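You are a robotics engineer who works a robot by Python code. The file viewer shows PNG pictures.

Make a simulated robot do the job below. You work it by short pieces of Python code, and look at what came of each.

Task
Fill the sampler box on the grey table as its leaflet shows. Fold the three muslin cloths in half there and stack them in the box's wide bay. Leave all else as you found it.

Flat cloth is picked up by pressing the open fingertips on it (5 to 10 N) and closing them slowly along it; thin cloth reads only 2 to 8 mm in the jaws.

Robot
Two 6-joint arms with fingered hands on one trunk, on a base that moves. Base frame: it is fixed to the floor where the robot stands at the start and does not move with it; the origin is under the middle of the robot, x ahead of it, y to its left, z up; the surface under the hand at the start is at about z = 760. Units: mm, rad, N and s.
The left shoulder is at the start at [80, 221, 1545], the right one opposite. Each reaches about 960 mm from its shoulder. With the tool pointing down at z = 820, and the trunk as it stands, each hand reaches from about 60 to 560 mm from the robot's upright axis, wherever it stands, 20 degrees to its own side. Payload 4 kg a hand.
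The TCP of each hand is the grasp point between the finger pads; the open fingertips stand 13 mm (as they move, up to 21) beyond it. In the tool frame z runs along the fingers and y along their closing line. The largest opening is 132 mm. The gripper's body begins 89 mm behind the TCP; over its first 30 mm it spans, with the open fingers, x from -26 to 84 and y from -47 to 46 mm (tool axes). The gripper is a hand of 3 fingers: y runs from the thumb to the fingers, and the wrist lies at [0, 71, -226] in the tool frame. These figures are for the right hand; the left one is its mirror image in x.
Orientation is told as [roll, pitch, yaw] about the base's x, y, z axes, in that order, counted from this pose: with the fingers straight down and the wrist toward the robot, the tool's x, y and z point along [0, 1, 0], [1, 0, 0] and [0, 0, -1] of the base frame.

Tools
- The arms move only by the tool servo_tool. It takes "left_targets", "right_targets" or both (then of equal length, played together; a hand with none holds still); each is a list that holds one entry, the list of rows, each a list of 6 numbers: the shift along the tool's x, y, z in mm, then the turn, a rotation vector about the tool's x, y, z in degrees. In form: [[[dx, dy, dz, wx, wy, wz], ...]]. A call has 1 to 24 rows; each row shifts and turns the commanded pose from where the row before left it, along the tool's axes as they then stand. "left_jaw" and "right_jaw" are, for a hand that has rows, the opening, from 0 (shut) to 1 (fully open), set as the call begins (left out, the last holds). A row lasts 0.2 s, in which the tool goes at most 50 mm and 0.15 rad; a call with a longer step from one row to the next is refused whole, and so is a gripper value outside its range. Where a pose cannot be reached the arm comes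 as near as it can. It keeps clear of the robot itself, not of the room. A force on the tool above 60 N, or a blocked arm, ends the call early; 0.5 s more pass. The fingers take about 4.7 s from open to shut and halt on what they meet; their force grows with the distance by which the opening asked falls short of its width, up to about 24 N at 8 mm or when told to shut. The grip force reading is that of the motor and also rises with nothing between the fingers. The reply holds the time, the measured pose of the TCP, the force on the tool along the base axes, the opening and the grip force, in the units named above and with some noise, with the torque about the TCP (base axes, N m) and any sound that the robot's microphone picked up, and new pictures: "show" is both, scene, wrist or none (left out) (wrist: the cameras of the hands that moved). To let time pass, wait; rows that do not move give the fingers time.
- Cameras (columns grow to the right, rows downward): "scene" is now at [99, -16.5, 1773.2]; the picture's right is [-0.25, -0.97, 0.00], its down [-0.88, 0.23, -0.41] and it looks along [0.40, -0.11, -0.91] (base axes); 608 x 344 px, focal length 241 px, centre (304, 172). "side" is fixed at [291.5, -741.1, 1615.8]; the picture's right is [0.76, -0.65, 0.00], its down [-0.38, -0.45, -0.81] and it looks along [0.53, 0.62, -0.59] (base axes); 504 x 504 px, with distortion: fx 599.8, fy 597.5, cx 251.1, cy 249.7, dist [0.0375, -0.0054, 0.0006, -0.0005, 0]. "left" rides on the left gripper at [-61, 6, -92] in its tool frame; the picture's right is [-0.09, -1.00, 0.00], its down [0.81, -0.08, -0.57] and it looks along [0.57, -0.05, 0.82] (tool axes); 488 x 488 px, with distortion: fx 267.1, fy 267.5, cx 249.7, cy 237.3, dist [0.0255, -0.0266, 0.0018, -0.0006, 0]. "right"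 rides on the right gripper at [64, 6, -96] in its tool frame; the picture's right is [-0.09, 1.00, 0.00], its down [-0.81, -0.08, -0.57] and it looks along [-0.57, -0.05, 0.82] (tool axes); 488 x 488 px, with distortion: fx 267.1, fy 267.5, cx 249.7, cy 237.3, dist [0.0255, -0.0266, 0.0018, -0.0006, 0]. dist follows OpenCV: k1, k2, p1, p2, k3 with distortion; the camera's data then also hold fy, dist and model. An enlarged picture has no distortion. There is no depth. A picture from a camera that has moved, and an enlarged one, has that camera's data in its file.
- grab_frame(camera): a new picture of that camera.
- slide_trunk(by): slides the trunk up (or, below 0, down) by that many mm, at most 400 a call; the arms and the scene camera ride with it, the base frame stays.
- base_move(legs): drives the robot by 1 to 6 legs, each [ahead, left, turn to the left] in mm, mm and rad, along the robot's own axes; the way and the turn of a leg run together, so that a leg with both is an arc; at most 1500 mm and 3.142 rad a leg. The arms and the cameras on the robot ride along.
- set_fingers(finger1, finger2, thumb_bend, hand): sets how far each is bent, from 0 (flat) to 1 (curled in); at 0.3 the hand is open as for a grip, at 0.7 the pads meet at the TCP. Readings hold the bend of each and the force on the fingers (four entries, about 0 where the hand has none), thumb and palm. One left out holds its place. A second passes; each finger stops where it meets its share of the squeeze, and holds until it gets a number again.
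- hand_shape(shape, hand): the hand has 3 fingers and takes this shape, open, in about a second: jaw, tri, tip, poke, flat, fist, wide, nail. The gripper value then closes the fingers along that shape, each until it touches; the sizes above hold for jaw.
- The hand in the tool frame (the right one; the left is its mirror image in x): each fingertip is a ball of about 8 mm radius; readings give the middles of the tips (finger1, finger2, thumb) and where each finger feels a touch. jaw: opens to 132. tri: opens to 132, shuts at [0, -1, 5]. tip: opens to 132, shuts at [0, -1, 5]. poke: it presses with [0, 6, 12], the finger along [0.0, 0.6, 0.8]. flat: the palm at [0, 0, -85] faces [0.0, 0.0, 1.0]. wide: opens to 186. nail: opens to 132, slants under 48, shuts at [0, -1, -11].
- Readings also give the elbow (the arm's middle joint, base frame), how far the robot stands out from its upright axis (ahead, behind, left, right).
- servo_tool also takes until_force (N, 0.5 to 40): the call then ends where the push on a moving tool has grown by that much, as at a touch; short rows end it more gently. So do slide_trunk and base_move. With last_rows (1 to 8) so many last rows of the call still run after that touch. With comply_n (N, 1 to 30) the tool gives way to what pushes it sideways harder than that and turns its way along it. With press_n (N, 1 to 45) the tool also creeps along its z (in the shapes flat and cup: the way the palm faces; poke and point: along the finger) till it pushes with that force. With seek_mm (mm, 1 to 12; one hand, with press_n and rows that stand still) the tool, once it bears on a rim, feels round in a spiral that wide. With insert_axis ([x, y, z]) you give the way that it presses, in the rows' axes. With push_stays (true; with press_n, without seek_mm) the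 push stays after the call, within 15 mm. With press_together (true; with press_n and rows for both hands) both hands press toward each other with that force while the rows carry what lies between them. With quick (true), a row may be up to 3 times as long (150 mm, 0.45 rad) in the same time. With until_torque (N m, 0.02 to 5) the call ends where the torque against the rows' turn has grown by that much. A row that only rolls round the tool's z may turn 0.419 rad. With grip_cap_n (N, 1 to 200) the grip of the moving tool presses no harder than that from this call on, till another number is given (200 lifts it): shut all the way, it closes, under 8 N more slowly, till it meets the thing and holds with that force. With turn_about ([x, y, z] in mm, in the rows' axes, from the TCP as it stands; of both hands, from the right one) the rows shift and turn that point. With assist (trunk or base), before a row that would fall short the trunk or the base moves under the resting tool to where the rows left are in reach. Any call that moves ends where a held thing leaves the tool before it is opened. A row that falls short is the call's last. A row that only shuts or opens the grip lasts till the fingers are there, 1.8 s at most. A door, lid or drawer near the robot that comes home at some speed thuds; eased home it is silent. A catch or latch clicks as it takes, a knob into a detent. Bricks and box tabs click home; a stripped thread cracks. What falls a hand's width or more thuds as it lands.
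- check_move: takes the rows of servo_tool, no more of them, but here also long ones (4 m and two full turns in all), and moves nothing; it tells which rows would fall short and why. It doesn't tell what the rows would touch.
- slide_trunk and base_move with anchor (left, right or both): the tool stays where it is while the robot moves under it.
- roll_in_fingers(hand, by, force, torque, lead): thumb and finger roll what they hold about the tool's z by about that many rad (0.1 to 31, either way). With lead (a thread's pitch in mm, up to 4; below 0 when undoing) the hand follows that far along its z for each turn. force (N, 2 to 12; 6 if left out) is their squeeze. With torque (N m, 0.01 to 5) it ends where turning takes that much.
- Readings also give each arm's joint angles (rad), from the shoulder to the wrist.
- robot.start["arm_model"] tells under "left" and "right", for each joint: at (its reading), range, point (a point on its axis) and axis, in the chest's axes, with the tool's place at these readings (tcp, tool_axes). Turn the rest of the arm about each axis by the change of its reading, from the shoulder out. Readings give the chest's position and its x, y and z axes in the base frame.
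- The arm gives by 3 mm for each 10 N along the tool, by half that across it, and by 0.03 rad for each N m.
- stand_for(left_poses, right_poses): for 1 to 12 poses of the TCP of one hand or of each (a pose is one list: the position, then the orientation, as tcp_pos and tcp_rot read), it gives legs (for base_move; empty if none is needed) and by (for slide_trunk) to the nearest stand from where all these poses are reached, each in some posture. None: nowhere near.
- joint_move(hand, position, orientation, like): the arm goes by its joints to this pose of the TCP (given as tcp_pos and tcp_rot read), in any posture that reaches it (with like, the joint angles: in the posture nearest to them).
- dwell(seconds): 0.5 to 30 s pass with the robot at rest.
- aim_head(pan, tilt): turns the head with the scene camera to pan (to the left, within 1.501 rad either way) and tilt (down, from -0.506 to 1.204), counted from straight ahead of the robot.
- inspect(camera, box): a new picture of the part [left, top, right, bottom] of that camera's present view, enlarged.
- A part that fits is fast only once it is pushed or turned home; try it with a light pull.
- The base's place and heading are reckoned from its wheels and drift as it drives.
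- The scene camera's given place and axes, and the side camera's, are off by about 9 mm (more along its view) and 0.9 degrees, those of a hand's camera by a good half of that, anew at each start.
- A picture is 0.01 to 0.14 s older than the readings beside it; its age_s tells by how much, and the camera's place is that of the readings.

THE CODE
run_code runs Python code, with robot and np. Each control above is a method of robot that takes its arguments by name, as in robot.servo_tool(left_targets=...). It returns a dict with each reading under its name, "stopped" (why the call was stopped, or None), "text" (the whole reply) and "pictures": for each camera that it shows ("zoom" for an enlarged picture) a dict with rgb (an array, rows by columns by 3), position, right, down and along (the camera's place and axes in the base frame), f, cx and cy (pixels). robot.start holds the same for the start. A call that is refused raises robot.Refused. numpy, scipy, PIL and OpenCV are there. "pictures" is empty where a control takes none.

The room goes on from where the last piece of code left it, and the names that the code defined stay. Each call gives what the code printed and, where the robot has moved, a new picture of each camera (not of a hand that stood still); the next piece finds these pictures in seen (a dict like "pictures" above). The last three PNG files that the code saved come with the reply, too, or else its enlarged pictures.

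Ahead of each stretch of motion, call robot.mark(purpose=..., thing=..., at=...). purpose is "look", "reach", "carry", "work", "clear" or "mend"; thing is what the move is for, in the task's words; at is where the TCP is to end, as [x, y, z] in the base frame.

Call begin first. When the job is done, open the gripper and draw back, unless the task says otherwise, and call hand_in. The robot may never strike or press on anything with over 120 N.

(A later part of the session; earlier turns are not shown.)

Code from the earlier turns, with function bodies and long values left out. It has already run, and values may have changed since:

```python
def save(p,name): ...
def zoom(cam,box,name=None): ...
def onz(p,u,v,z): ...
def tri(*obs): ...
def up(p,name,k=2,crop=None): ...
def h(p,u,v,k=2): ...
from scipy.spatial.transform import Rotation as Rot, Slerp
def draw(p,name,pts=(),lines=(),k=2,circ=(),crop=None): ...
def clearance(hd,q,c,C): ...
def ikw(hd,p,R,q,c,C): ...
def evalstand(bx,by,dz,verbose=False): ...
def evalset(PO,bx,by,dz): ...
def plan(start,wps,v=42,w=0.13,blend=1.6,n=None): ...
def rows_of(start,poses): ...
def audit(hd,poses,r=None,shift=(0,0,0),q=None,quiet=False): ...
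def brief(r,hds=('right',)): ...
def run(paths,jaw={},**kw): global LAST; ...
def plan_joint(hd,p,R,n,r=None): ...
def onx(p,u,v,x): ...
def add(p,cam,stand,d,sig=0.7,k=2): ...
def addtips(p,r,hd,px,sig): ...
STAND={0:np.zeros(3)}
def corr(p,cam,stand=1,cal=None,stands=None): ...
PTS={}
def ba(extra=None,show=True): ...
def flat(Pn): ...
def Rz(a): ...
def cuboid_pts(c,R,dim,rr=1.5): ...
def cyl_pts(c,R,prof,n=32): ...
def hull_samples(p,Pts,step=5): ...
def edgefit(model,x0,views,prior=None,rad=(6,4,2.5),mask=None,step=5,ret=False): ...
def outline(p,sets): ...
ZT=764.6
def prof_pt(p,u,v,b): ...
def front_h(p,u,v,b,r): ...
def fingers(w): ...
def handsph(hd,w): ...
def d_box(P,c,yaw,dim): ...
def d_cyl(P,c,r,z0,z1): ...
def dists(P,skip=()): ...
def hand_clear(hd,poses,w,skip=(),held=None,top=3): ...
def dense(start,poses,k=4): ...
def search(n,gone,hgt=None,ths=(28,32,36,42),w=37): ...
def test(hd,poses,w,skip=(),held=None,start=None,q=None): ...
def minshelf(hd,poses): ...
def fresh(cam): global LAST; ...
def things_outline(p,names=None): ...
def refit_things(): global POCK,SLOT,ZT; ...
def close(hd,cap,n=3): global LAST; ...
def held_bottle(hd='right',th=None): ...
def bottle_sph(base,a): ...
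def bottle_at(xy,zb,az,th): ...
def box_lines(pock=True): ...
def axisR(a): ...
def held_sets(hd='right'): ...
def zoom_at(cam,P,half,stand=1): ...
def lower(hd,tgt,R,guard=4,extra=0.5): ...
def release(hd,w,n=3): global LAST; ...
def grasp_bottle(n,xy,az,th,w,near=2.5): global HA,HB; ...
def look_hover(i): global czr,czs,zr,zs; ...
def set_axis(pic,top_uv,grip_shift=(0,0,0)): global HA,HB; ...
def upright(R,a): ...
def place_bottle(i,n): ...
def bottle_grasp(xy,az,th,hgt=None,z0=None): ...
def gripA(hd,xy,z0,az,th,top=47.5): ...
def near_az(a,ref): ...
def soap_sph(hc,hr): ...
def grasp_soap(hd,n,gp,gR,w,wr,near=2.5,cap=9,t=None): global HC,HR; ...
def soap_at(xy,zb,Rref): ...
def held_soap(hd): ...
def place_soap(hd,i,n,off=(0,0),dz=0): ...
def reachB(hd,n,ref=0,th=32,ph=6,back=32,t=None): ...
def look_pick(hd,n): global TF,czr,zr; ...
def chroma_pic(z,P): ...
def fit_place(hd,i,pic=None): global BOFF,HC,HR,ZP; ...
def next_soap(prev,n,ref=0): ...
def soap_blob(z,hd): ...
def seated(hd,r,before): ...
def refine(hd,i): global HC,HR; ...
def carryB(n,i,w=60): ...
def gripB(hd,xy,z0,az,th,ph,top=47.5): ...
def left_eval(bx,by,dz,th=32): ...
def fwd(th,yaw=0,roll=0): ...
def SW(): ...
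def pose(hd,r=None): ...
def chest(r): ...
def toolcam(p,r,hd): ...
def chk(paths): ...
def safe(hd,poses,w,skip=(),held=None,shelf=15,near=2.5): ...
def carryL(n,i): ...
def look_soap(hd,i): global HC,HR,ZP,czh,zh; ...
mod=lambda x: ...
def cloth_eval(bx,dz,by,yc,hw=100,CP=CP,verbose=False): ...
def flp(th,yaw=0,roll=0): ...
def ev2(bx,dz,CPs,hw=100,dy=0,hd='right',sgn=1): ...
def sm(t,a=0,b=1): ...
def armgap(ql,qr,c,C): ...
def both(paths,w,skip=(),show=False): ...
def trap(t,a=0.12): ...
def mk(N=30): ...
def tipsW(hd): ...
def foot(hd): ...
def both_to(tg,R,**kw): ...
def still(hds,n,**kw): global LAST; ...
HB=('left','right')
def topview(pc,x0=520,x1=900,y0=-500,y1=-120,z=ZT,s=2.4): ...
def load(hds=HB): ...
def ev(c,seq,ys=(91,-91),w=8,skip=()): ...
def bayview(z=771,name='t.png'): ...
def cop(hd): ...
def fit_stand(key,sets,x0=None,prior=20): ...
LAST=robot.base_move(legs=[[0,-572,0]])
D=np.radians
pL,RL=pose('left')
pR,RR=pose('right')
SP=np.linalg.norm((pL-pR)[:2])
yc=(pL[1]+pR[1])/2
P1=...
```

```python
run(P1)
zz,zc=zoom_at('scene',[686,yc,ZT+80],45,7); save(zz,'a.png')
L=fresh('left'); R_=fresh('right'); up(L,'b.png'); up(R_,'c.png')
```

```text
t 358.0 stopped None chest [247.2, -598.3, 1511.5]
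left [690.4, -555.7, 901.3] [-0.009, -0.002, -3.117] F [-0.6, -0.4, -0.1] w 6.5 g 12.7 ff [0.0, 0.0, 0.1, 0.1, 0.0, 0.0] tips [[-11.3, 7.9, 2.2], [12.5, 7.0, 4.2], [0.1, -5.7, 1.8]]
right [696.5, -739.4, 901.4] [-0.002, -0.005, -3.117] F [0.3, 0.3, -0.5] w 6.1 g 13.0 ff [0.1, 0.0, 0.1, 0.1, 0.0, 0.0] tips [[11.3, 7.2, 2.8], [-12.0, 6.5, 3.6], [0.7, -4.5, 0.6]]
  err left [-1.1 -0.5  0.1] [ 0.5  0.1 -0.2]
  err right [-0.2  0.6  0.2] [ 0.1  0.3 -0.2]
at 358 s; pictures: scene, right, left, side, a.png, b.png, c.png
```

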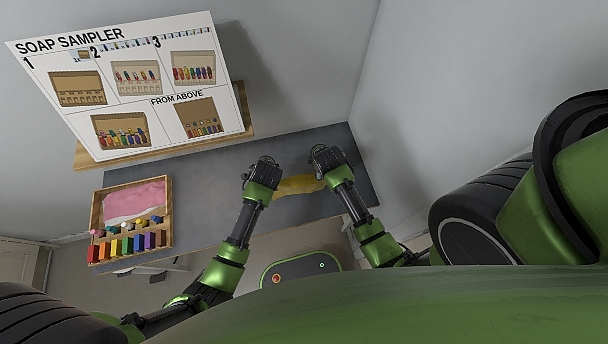

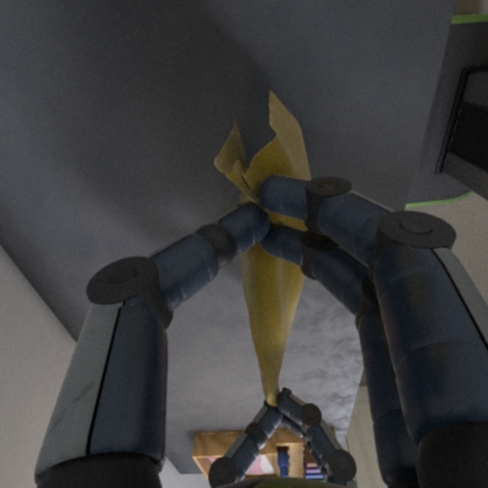

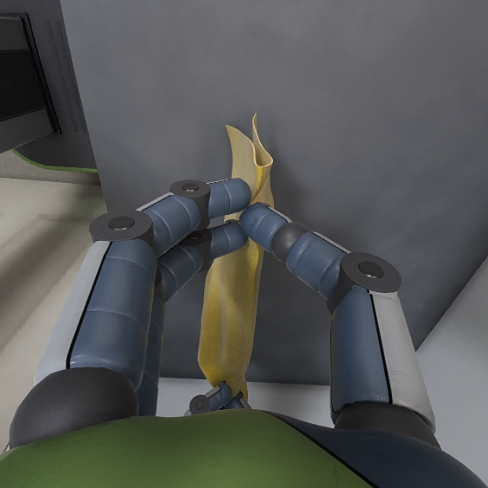

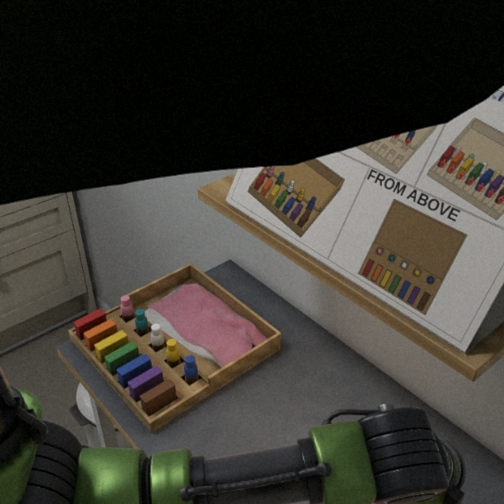

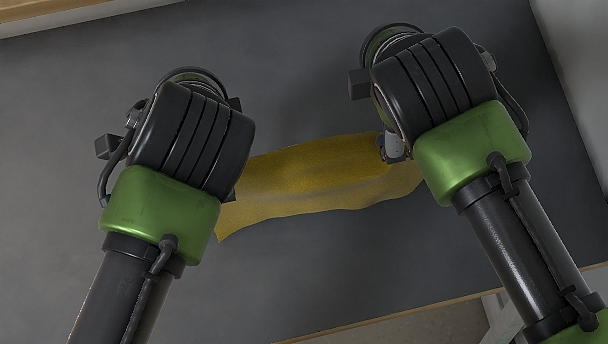

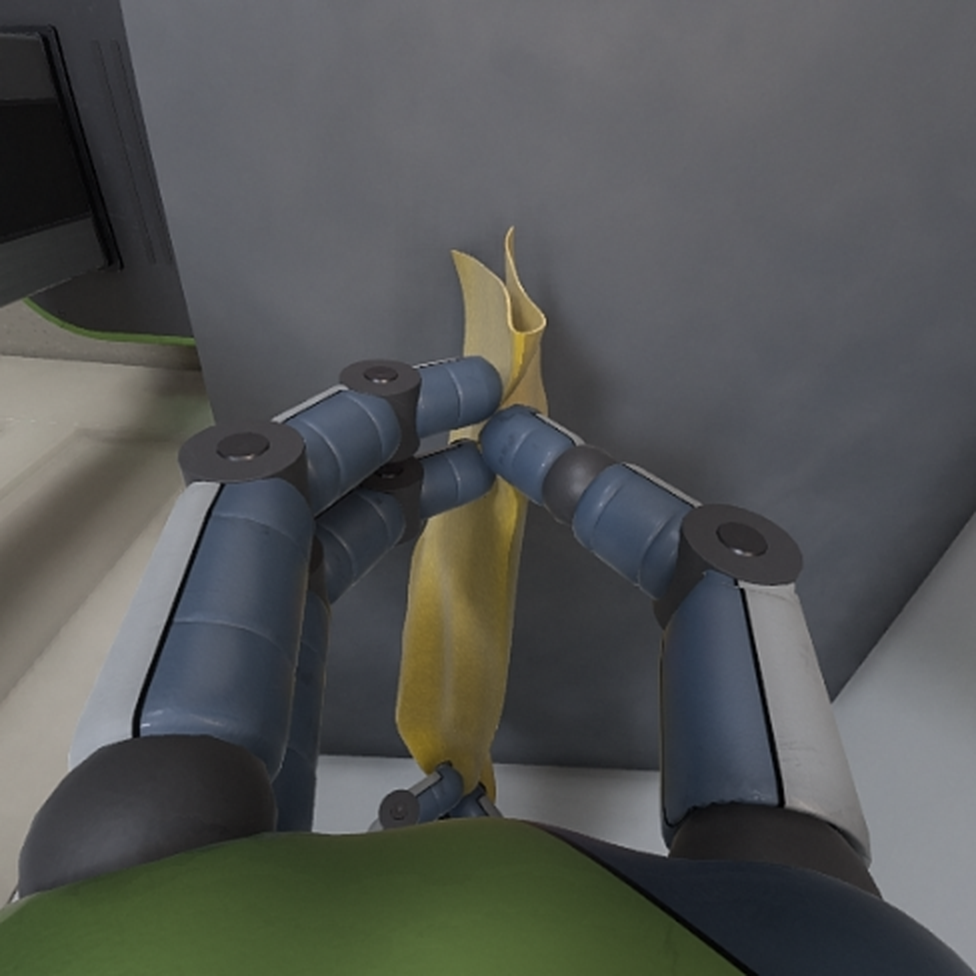

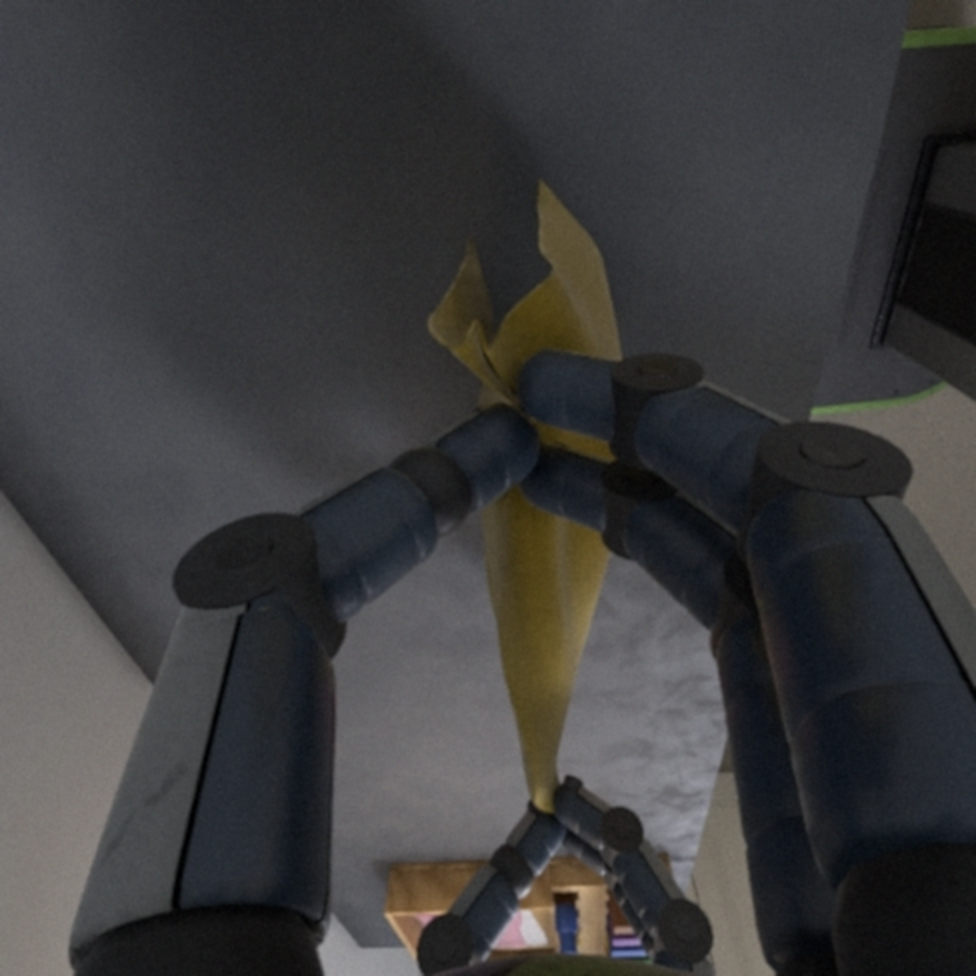

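```python
pL,RL=pose('left'); pR,RR=pose('right'); SP=pL[1]-pR[1]; c,C=chest(LAST); yc=c[1]; print(SP,yc,C.round(3))
P1={hd:plan(pose(hd),[((722,(-664+yc)/2+s*SP/2,935),flp(17),16),((770,yc+s*SP/2,950),flp(36),16)],w=0.09,blend=1.6,n=11) for hd,s in(('left',1),('right',-1))}
ok=both(P1,7,skip=('table',))
# clearance along the drive
ql=np.array(LAST['left_joint angles'],float); qr=np.array(LAST['right_joint angles'],float)
for p,R in P1['left']: ql,_=ikw('left',p,R,ql,c,C)
for p,R in P1['right']: qr,_=ikw('right',p,R,qr,c,C)
for dy in (0,100,300,500,600):
    print(dy,clearance('left',ql,c+[0,dy,0],C),clearance('right',qr,c+[0,dy,0],C))
print([l for l in LAST['text'].split('\n') if 'base' in l.lower()][:3]); print({k:LAST[k] for k in LAST if 'base' in k})
```

```text
183.7991090973261 -602.0864108271203 [[ 1. -0.  0.]
 [ 0.  1. -0.]
 [-0.  0.  1.]]
rows 11 ikerr 0.0 margin 0.14 dq 0.17 armgap 66 {'shelf': 43, 'leaf': 71, 'wall': 228, 'wallR': 78}
   left step 13.0 4.2 [('wall', 182.9), ('box R', 355.4), ('blue bottle', 364.1)]
   right step 13.0 4.2 [('wall', 182.9), ('box R', 542.7), ('box low', 546.8)]
   check_move True
0 {'shelf': 43, 'leaf': 71, 'wall': 228, 'wallR': 427} {'shelf': 112, 'leaf': 143, 'wall': 228, 'wallR': 78}
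100 {'shelf': 43, 'leaf': 71, 'wall': 228, 'wallR': 527} {'shelf': 48, 'leaf': 80, 'wall': 228, 'wallR': 178}
300 {'shelf': 43, 'leaf': 71, 'wall': 228, 'wallR': 727} {'shelf': 43, 'leaf': 71, 'wall': 228, 'wallR': 378}
500 {'shelf': 53, 'leaf': 109, 'wall': 228, 'wallR': 927} {'shelf': 43, 'leaf': 71, 'wall': 228, 'wallR': 578}
600 {'shelf': 122, 'leaf': 187, 'wall': 228, 'wallR': 1027} {'shelf': 43, 'leaf': 72, 'wall': 228, 'wallR': 678}
[]
{}
at 359 s; pictures: scene, side
```

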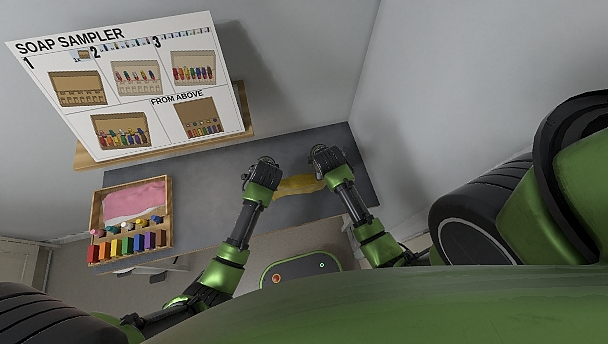

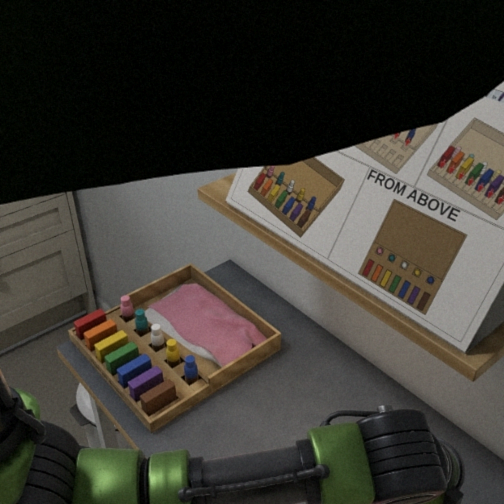

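```python
robot.mark(purpose='carry',thing='yellow muslin cloth',at=[770,0,950])
run(P1)
print([l for l in LAST['text'].split('\n')][:12])
if not LAST['stopped'] and min(LAST['left_gripper_width'],LAST['right_gripper_width'])>3:
    L=fresh('left'); R_=fresh('right'); up(L,'b.png'); up(R_,'c.png')
```

```text
t 361.6 stopped None chest [246.9, -598.0, 1511.5]
left [773.0, -490.8, 948.8] [0.005, 0.632, -3.11] F [-0.9, -0.5, -0.8] w 6.3 g 12.9 ff [0.1, 0.0, 0.1, 0.1, 0.1, 0.0] tips [[-11.3, 7.9, 2.2], [12.5, 7.0, 4.2], [0.1, -5.7, 1.8]]
right [778.6, -675.2, 950.4] [-0.002, 0.635, -3.11] F [1.4, -0.2, 1.3] w 6.1 g 13.1 ff [0.0, 0.1, 0.1, 0.2, 0.1, 0.1] tips [[11.3, 7.2, 2.8], [-12.0, 6.5, 3.6], [0.7, -4.5, 0.6]]
  err left [-0.2  0.6 -1.2] [-0.2 -0.2  0. ]
  err right [ 0.2 -0.   0.4] [ 0.1 -0.4  0.3]
['time_s: 361.6', 'left_tcp_pos: [773.0, -490.8, 948.8]', 'left_tcp_rot: [0.005, 0.632, -3.11]', 'left_ft_force: [-0.9, -0.5, -0.8]', 'left_wrist_torque: [-0.01, -0.29, 0.03]', 'left_gripper_width: 6.3', 'left_grip_force: 12.9', 'left_shape: jaw', 'left_bend: [0.71, 0.71, 0.78]', 'left_finger forces: [0.1, 0.0, 0.1, 0.1, 0.1, 0.0]', 'left_fingertips: [[-11.3, 7.9, 2.2], [12.5, 7.0, 4.2], [0.1, -5.7, 1.8]]', 'left_joint angles: [-0.483, -0.222, 0.0, 1.763, -1.114, -0.499, -1.962]']
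at 362 s; pictures: scene, right, left, side, b.png, c.png
```

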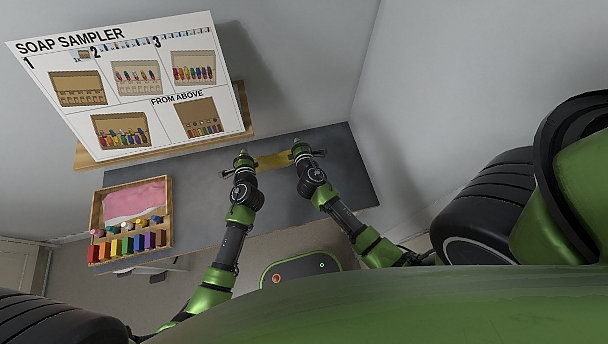

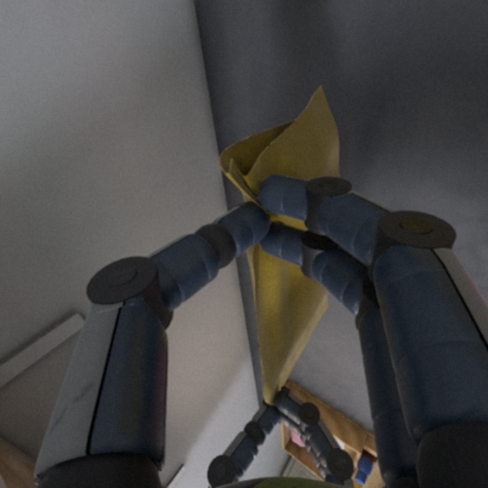

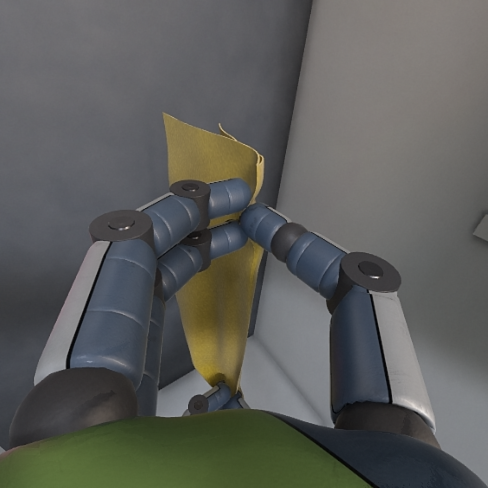

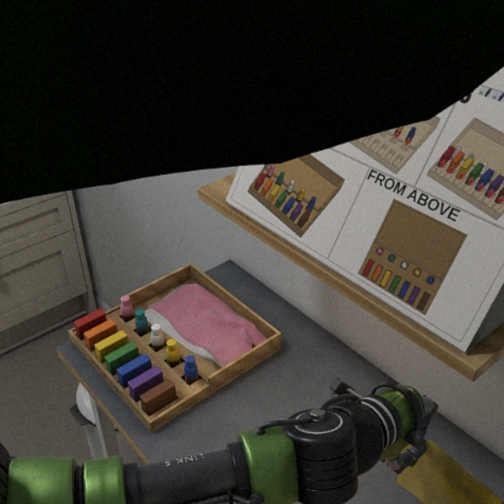

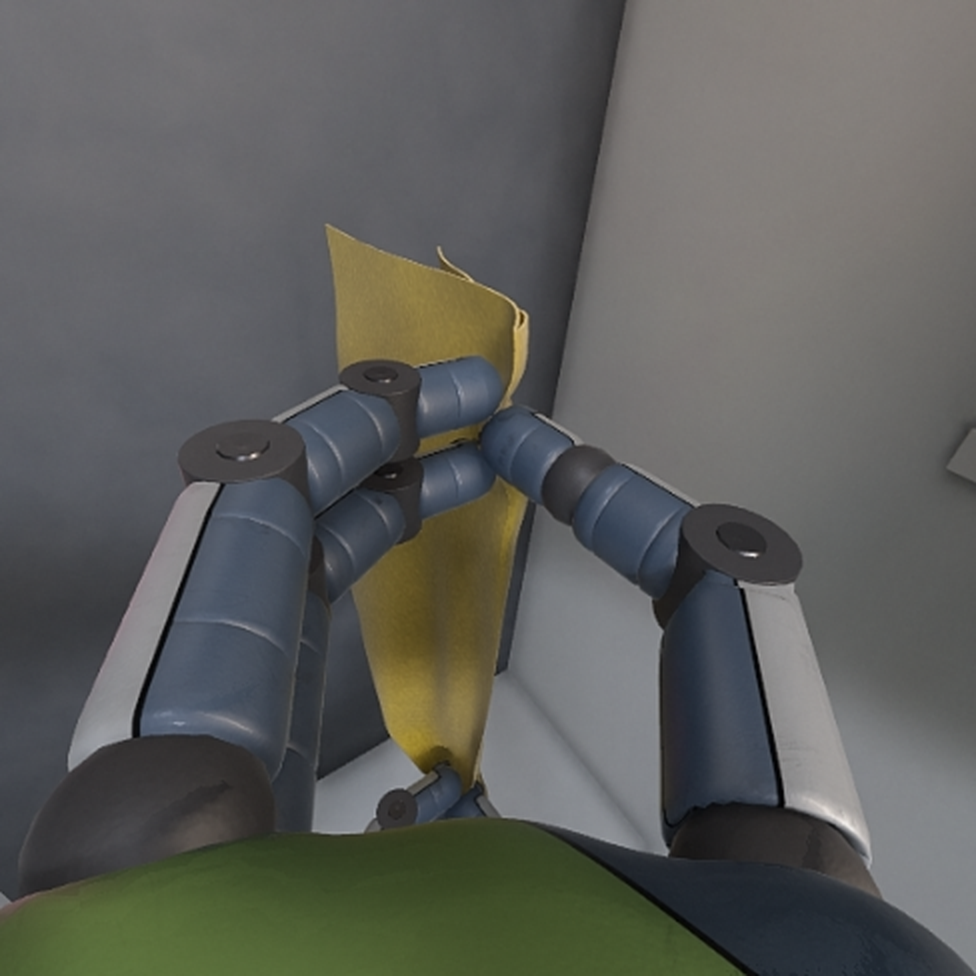

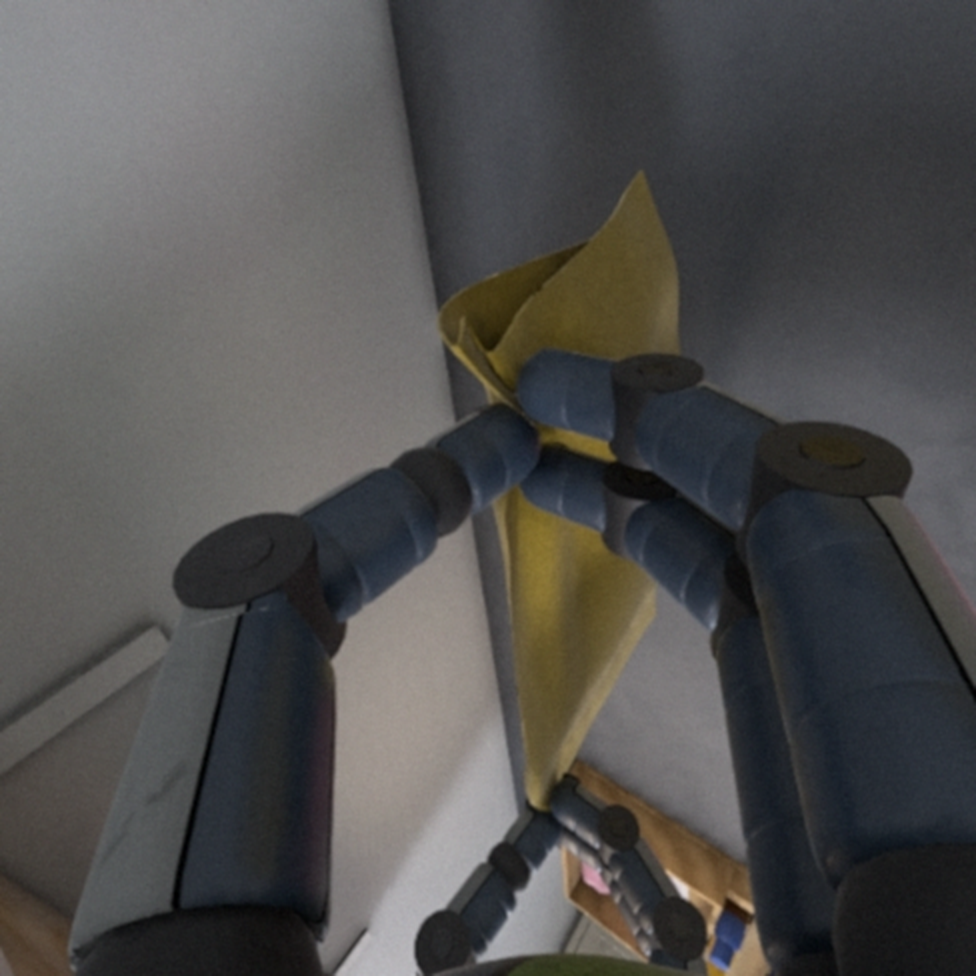

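```python
LAST=robot.base_move(legs=[[10,608,-0.02]]); brief(LAST,HB)
print([l for l in LAST['text'].split('\n') if l.startswith('robot') or 'heading' in l or 'place' in l])
STAND[8]=STAND[5].copy(); STD=8
L=fresh('left'); R_=fresh('right')
K=['FLt','FRt','tFL','HLo','HRo']
draw(corr(L,'left',8),'b.png',pts=[PTS[k] for k in K]); draw(corr(R_,'right',8),'c.png',pts=[PTS[k] for k in K])
zs=zoom('side',[130,220,310,400]); up(zs,'a.png')
```

```text
t 366.0 stopped None chest [226.8, 12.9, 1511.5]
left [753.3, 120.0, 949.7] [0.002, 0.633, -3.114] F [-0.4, -1.4, -0.3] w 6.3 g 12.4 ff [0.1, 0.1, 0.1, 0.1, 0.0, 0.0] tips [[-11.3, 7.9, 2.2], [12.1, 7.3, 3.9], [0.1, -5.7, 1.8]]
right [758.4, -64.6, 950.3] [-0.003, 0.635, -3.114] F [1.8, -0.3, 0.6] w 6.1 g 13.1 ff [0.1, 0.0, 0.0, 0.0, 0.1, 0.1] tips [[11.3, 7.2, 2.8], [-12.0, 6.5, 3.6], [0.7, -4.5, 0.6]]
['robot x, y, heading: [226.1, 10.6, 0.057]']
at 366 s; pictures: scene, right, left, side, b.png, c.png, a.png
```

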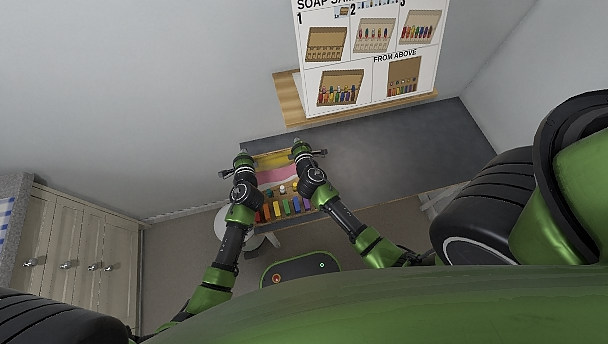

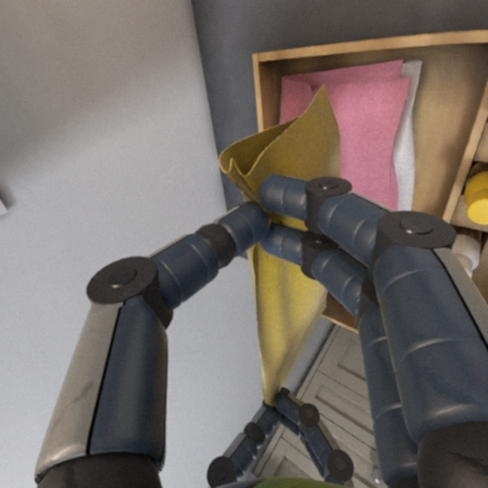

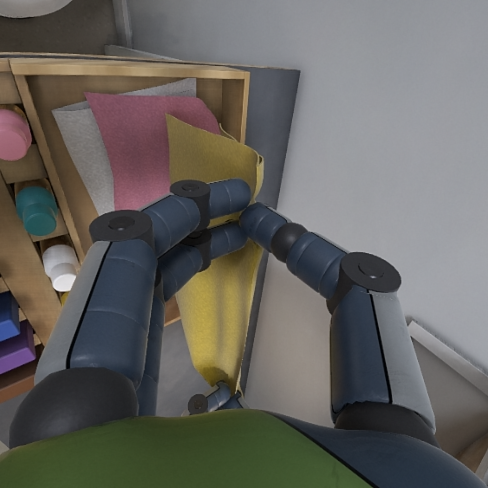

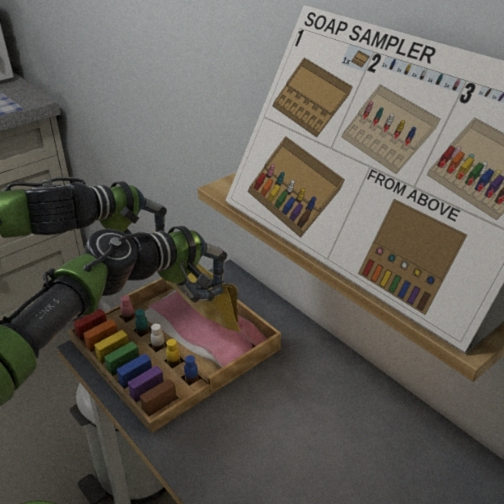

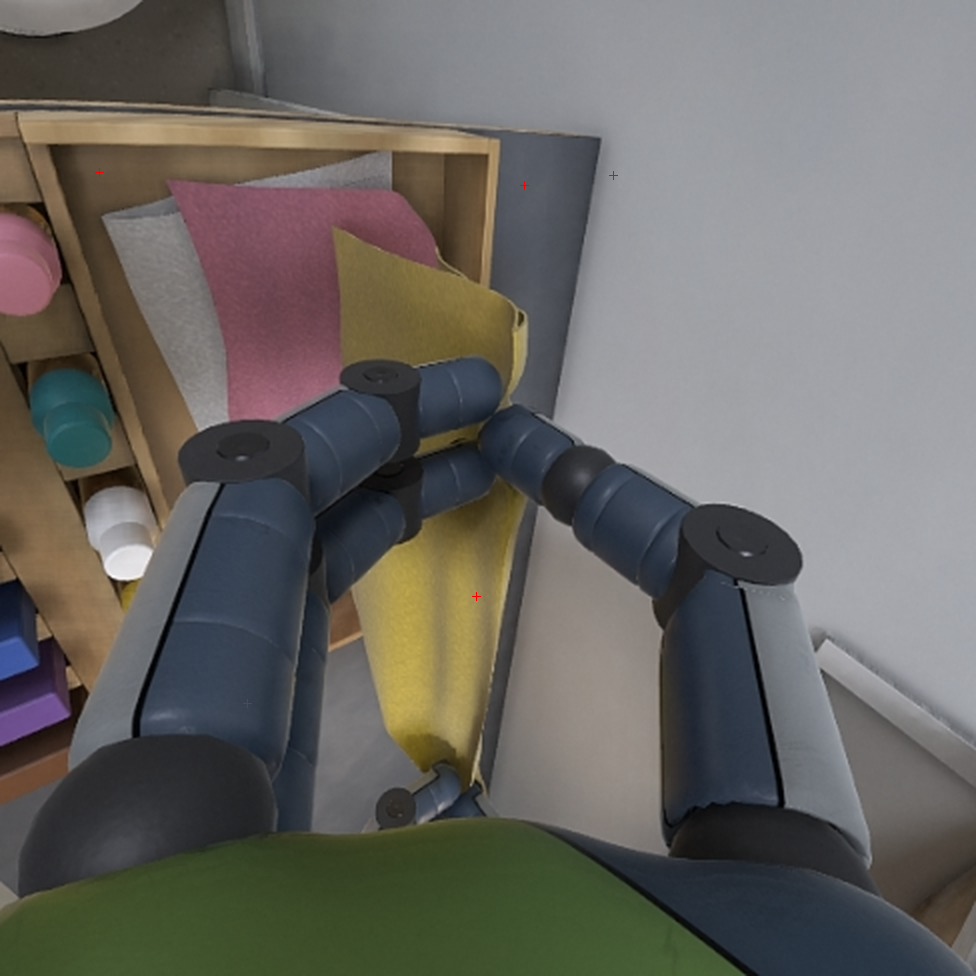

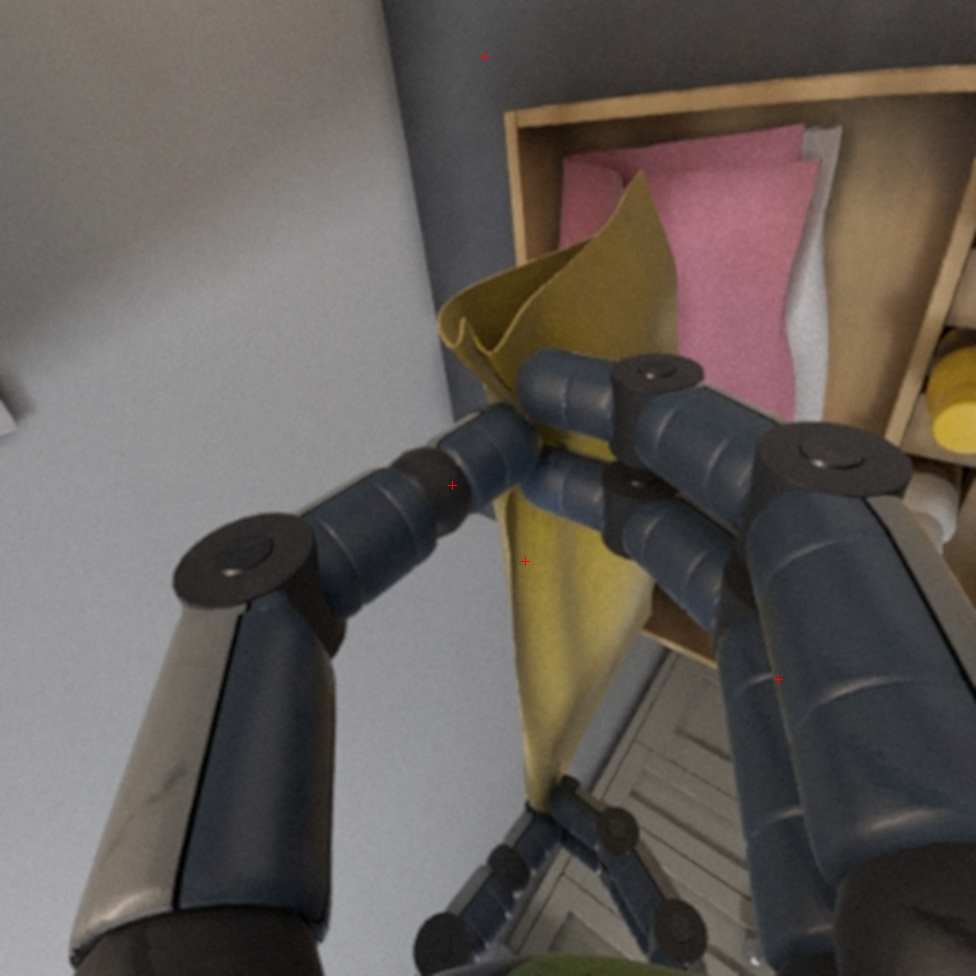

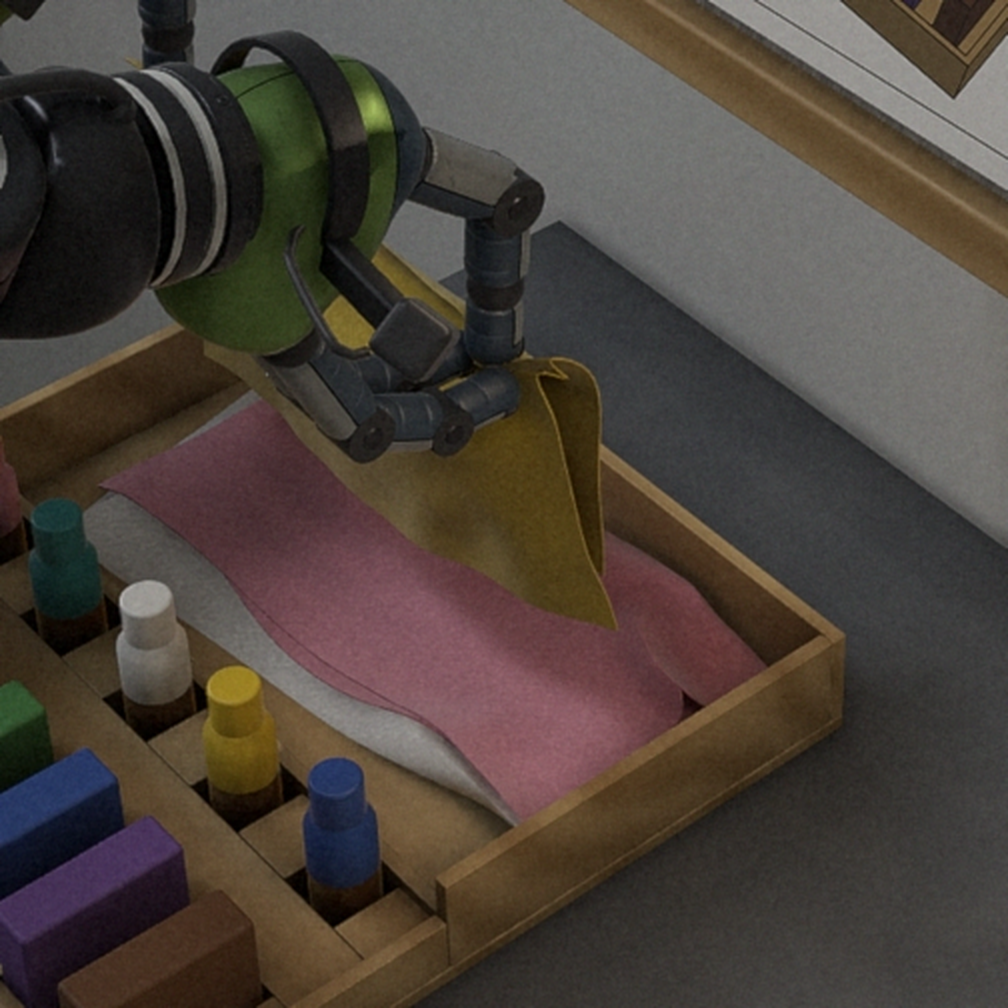

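```python
fit_stand(8,[(L,'left',{'FLt':(500,140),'tFL':(601,137),'HLo':(18,113)}),(R_,'right',{'FRt':(504,112)})],prior=60)
Lc=corr(L,'left',8); Rc=corr(R_,'right',8); sd=corr(zs,'side')
for hd in HB: print(hd,pose(hd)[0],np.degrees(Rot.from_matrix(pose(hd)[1]@flp(36).T).as_rotvec()))
print(chest(LAST)[0], np.degrees(np.arctan2(chest(LAST)[1][1,0],chest(LAST)[1][0,0])))
draw(sd,'a.png',pts=[PTS['FRt'],PTS['HRo']]+list(tipsW('right')))
print('near layer right corner',tri(h(R_c:=Rc,641,171),h(sd,617,629)))
bayview(774,'t.png')
```

```text
8 [ 13.8   0.9 -32.4] [ 0.3 -1.2  0.9 -0.8  0.1  0.4  2.9 -0.8]
left [770.6  96.5 949.7] [-0.1 -0.3 -0.3]
right [769.7 -88.2 950.3] [ 0.1 -0.4 -0.2]
[ 240.9    6.5 1511.5] 1.1760356861682761
near layer right corner (array([ 789.5, -127.1,  848.4]), [2.0, 2.0])
at 366 s; pictures: a.png, t.png
```

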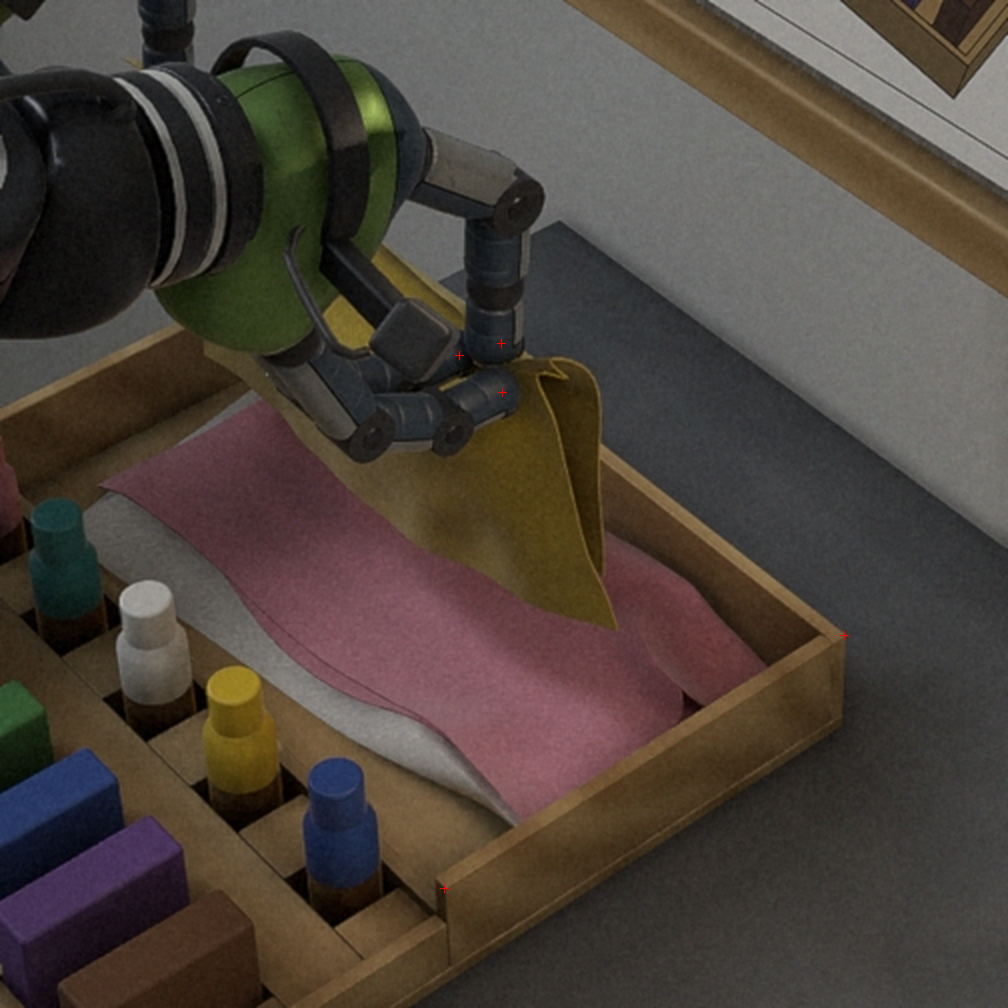

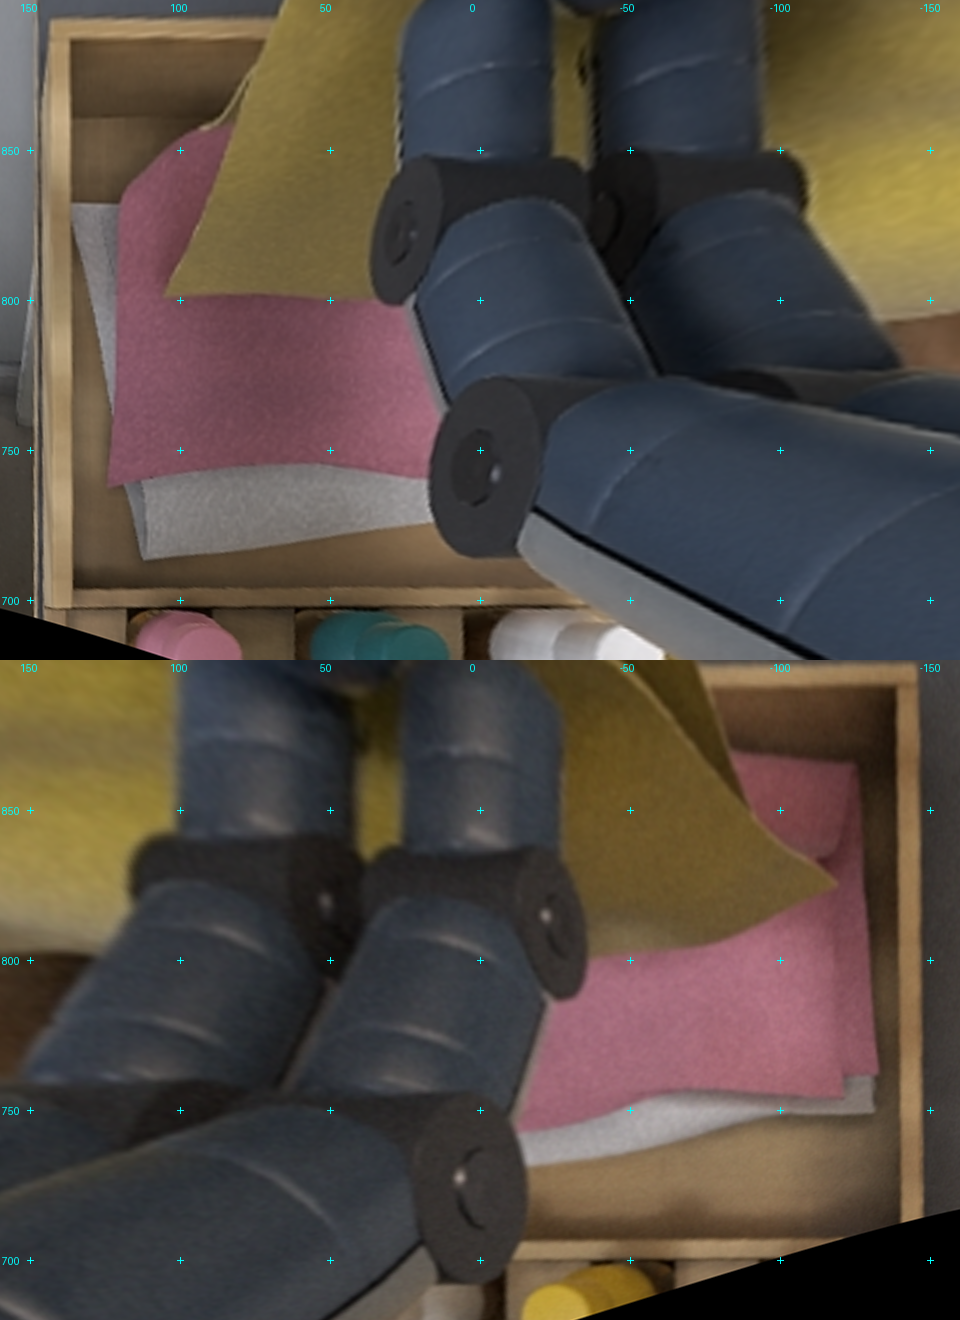

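```python
zz,zc=zoom_at('scene',[780,0,860],32,8); up(zz,'a.png')
zl=zoom('left',[140,80,300,240]); up(zl,'b.png'); zlc=corr(zl,'left',8)
zr=zoom('right',[200,70,360,230]); up(zr,'c.png'); zrc=corr(zr,'right',8)
print('NL',tri(h(Lc,332,226),h(sd,205,352)))
for z in (830,840,850): print(z,onz(*h(Lc,332,226),z),onz(*h(Lc,439,247),z))
```

```text
NL (array([785.8, 114.5, 814.8]), [0.1, 0.1])
830 [779.8 117.9 830. ] [825.2 108.2 830. ]
840 [776.  120.1 840. ] [819.1 110.9 840. ]
850 [772.2 122.3 850. ] [813.1 113.5 850. ]
at 366 s; pictures: a.png, b.png, c.png
```

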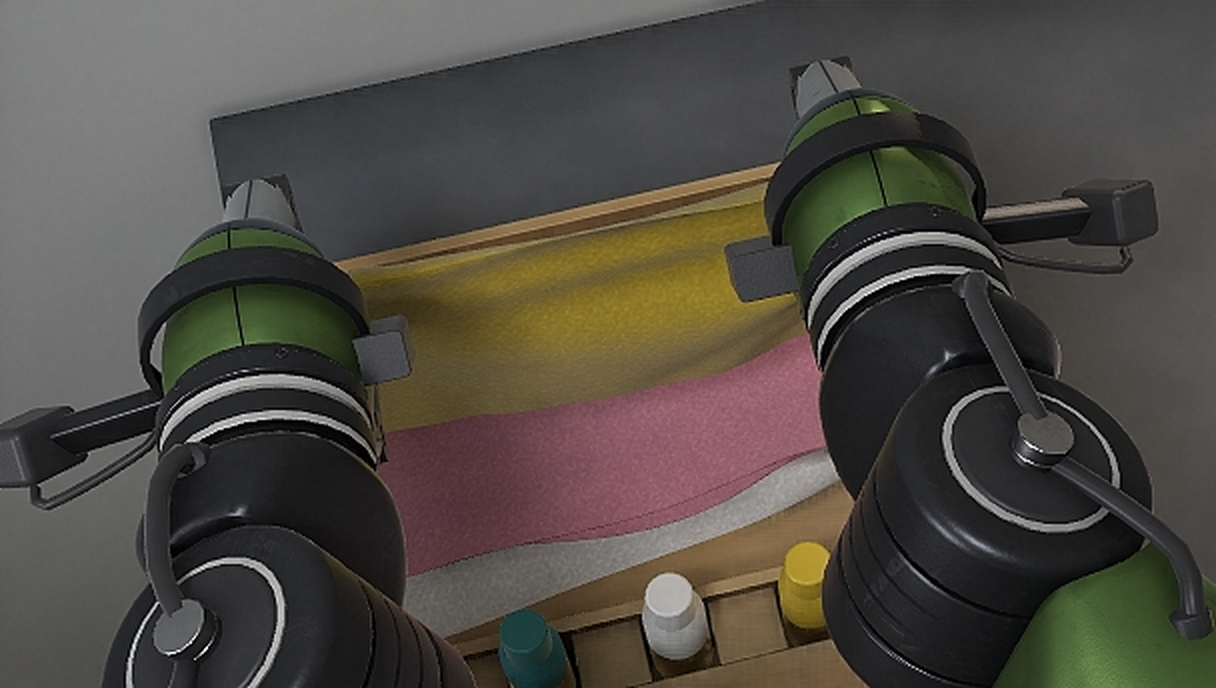

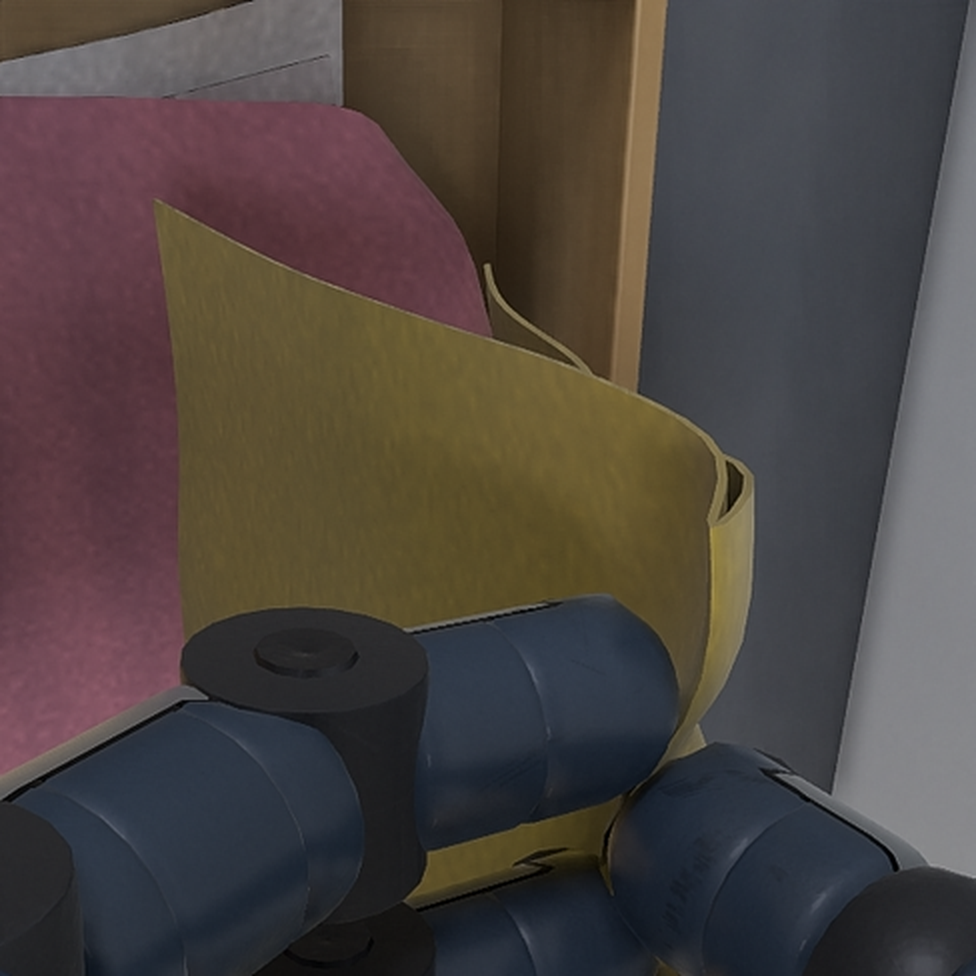

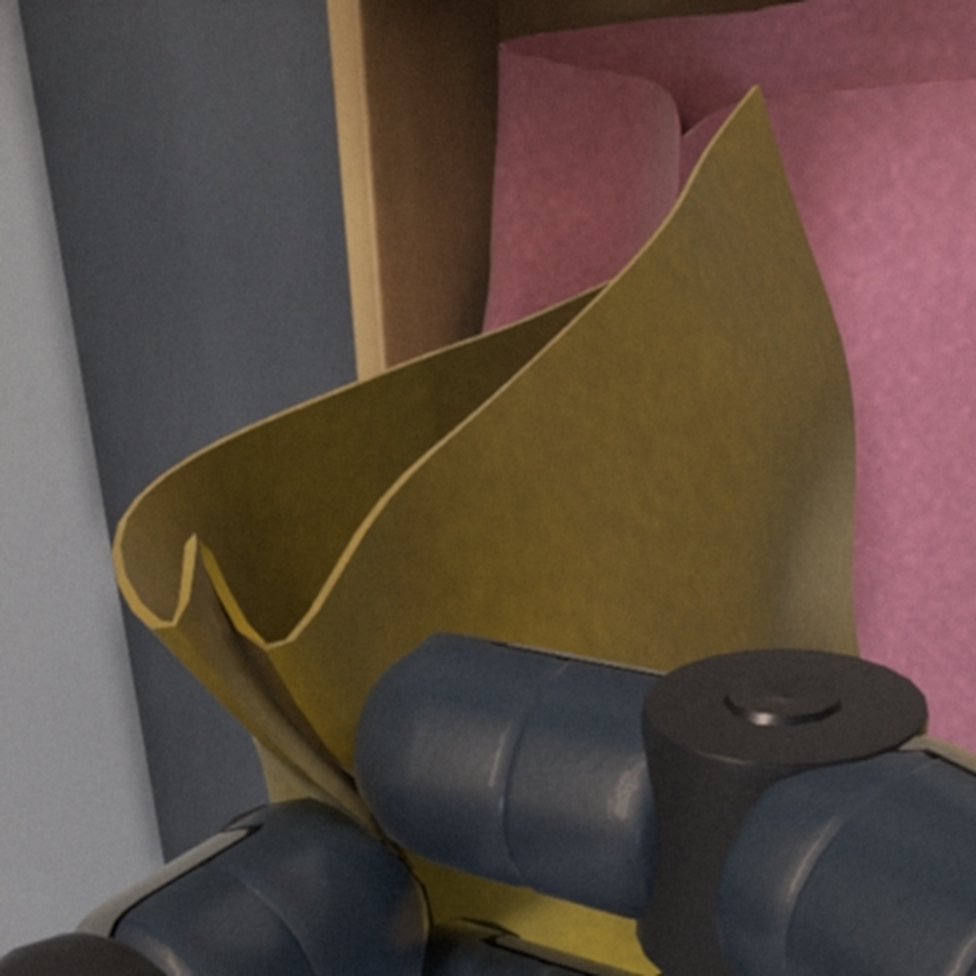

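```python
yl,yr=93.0,-90.0
WA={'left':[((790,yl,921),flp(38),11),((812,yl,918),flp(38),9),((846,yl,917),flp(38),8)],
    'right':[((790,yr,904),flp(38),11),((812,yr,900),flp(38),9),((846,yr,899),flp(38),8)]}
def sync(starts,W,T,blend=1.4):
    # same timing for both hands: T rows for each leg
    out={}
    for hd in W:
        P=[starts[hd][0]]+[np.array(w[0],float) for w in W[hd]]
        out[hd]=plan(starts[hd],[(w[0],w[1],max(np.linalg.norm(P[i+1]-P[i]),1e-3)/T[i]) for i,w in enumerate(W[hd])],w=9,blend=blend,n=int(np.ceil(sum(T)+blend)))
    return out
PA=sync({hd:pose(hd) for hd in HB},WA,[4,2.2,4.2])
ok=both(PA,7,skip=('table',))
print([(np.round(a[0]).tolist(),np.round(b[0]).tolist()) for a,b in zip(PA['left'],PA['right'])])
```

```text
rows 12 ikerr 0.0 margin 0.8 dq 0.09 armgap 68 {'shelf': 46, 'leaf': 76, 'wall': 155, 'wallR': 688}
   left step 9.6 0.4 [('pink bottle', 90.1), ('teal bottle', 93.6), ('box back', 95.4)]
   right step 12.4 0.4 [('blue bottle', 75.9), ('box back', 78.4), ('yellow bottle', 78.5)]
   check_move True
[([772.0, 96.0, 947.0], [771.0, -88.0, 946.0]), ([777.0, 95.0, 941.0], [776.0, -89.0, 936.0]), ([781.0, 95.0, 934.0], [781.0, -89.0, 924.0]), ([786.0, 94.0, 927.0], [786.0, -90.0, 913.0]), ([793.0, 93.0, 921.0], [793.0, -90.0, 904.0]), ([802.0, 93.0, 919.0], [802.0, -90.0, 902.0]), ([811.0, 93.0, 918.0], [811.0, -90.0, 900.0]), ([820.0, 93.0, 918.0], [820.0, -90.0, 900.0]), ([828.0, 93.0, 918.0], [828.0, -90.0, 900.0]), ([836.0, 93.0, 917.0], [836.0, -90.0, 899.0]), ([843.0, 93.0, 917.0], [843.0, -90.0, 899.0]), ([846.0, 93.0, 917.0], [846.0, -90.0, 899.0])]
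at 366 s; pictures: scene, side
```

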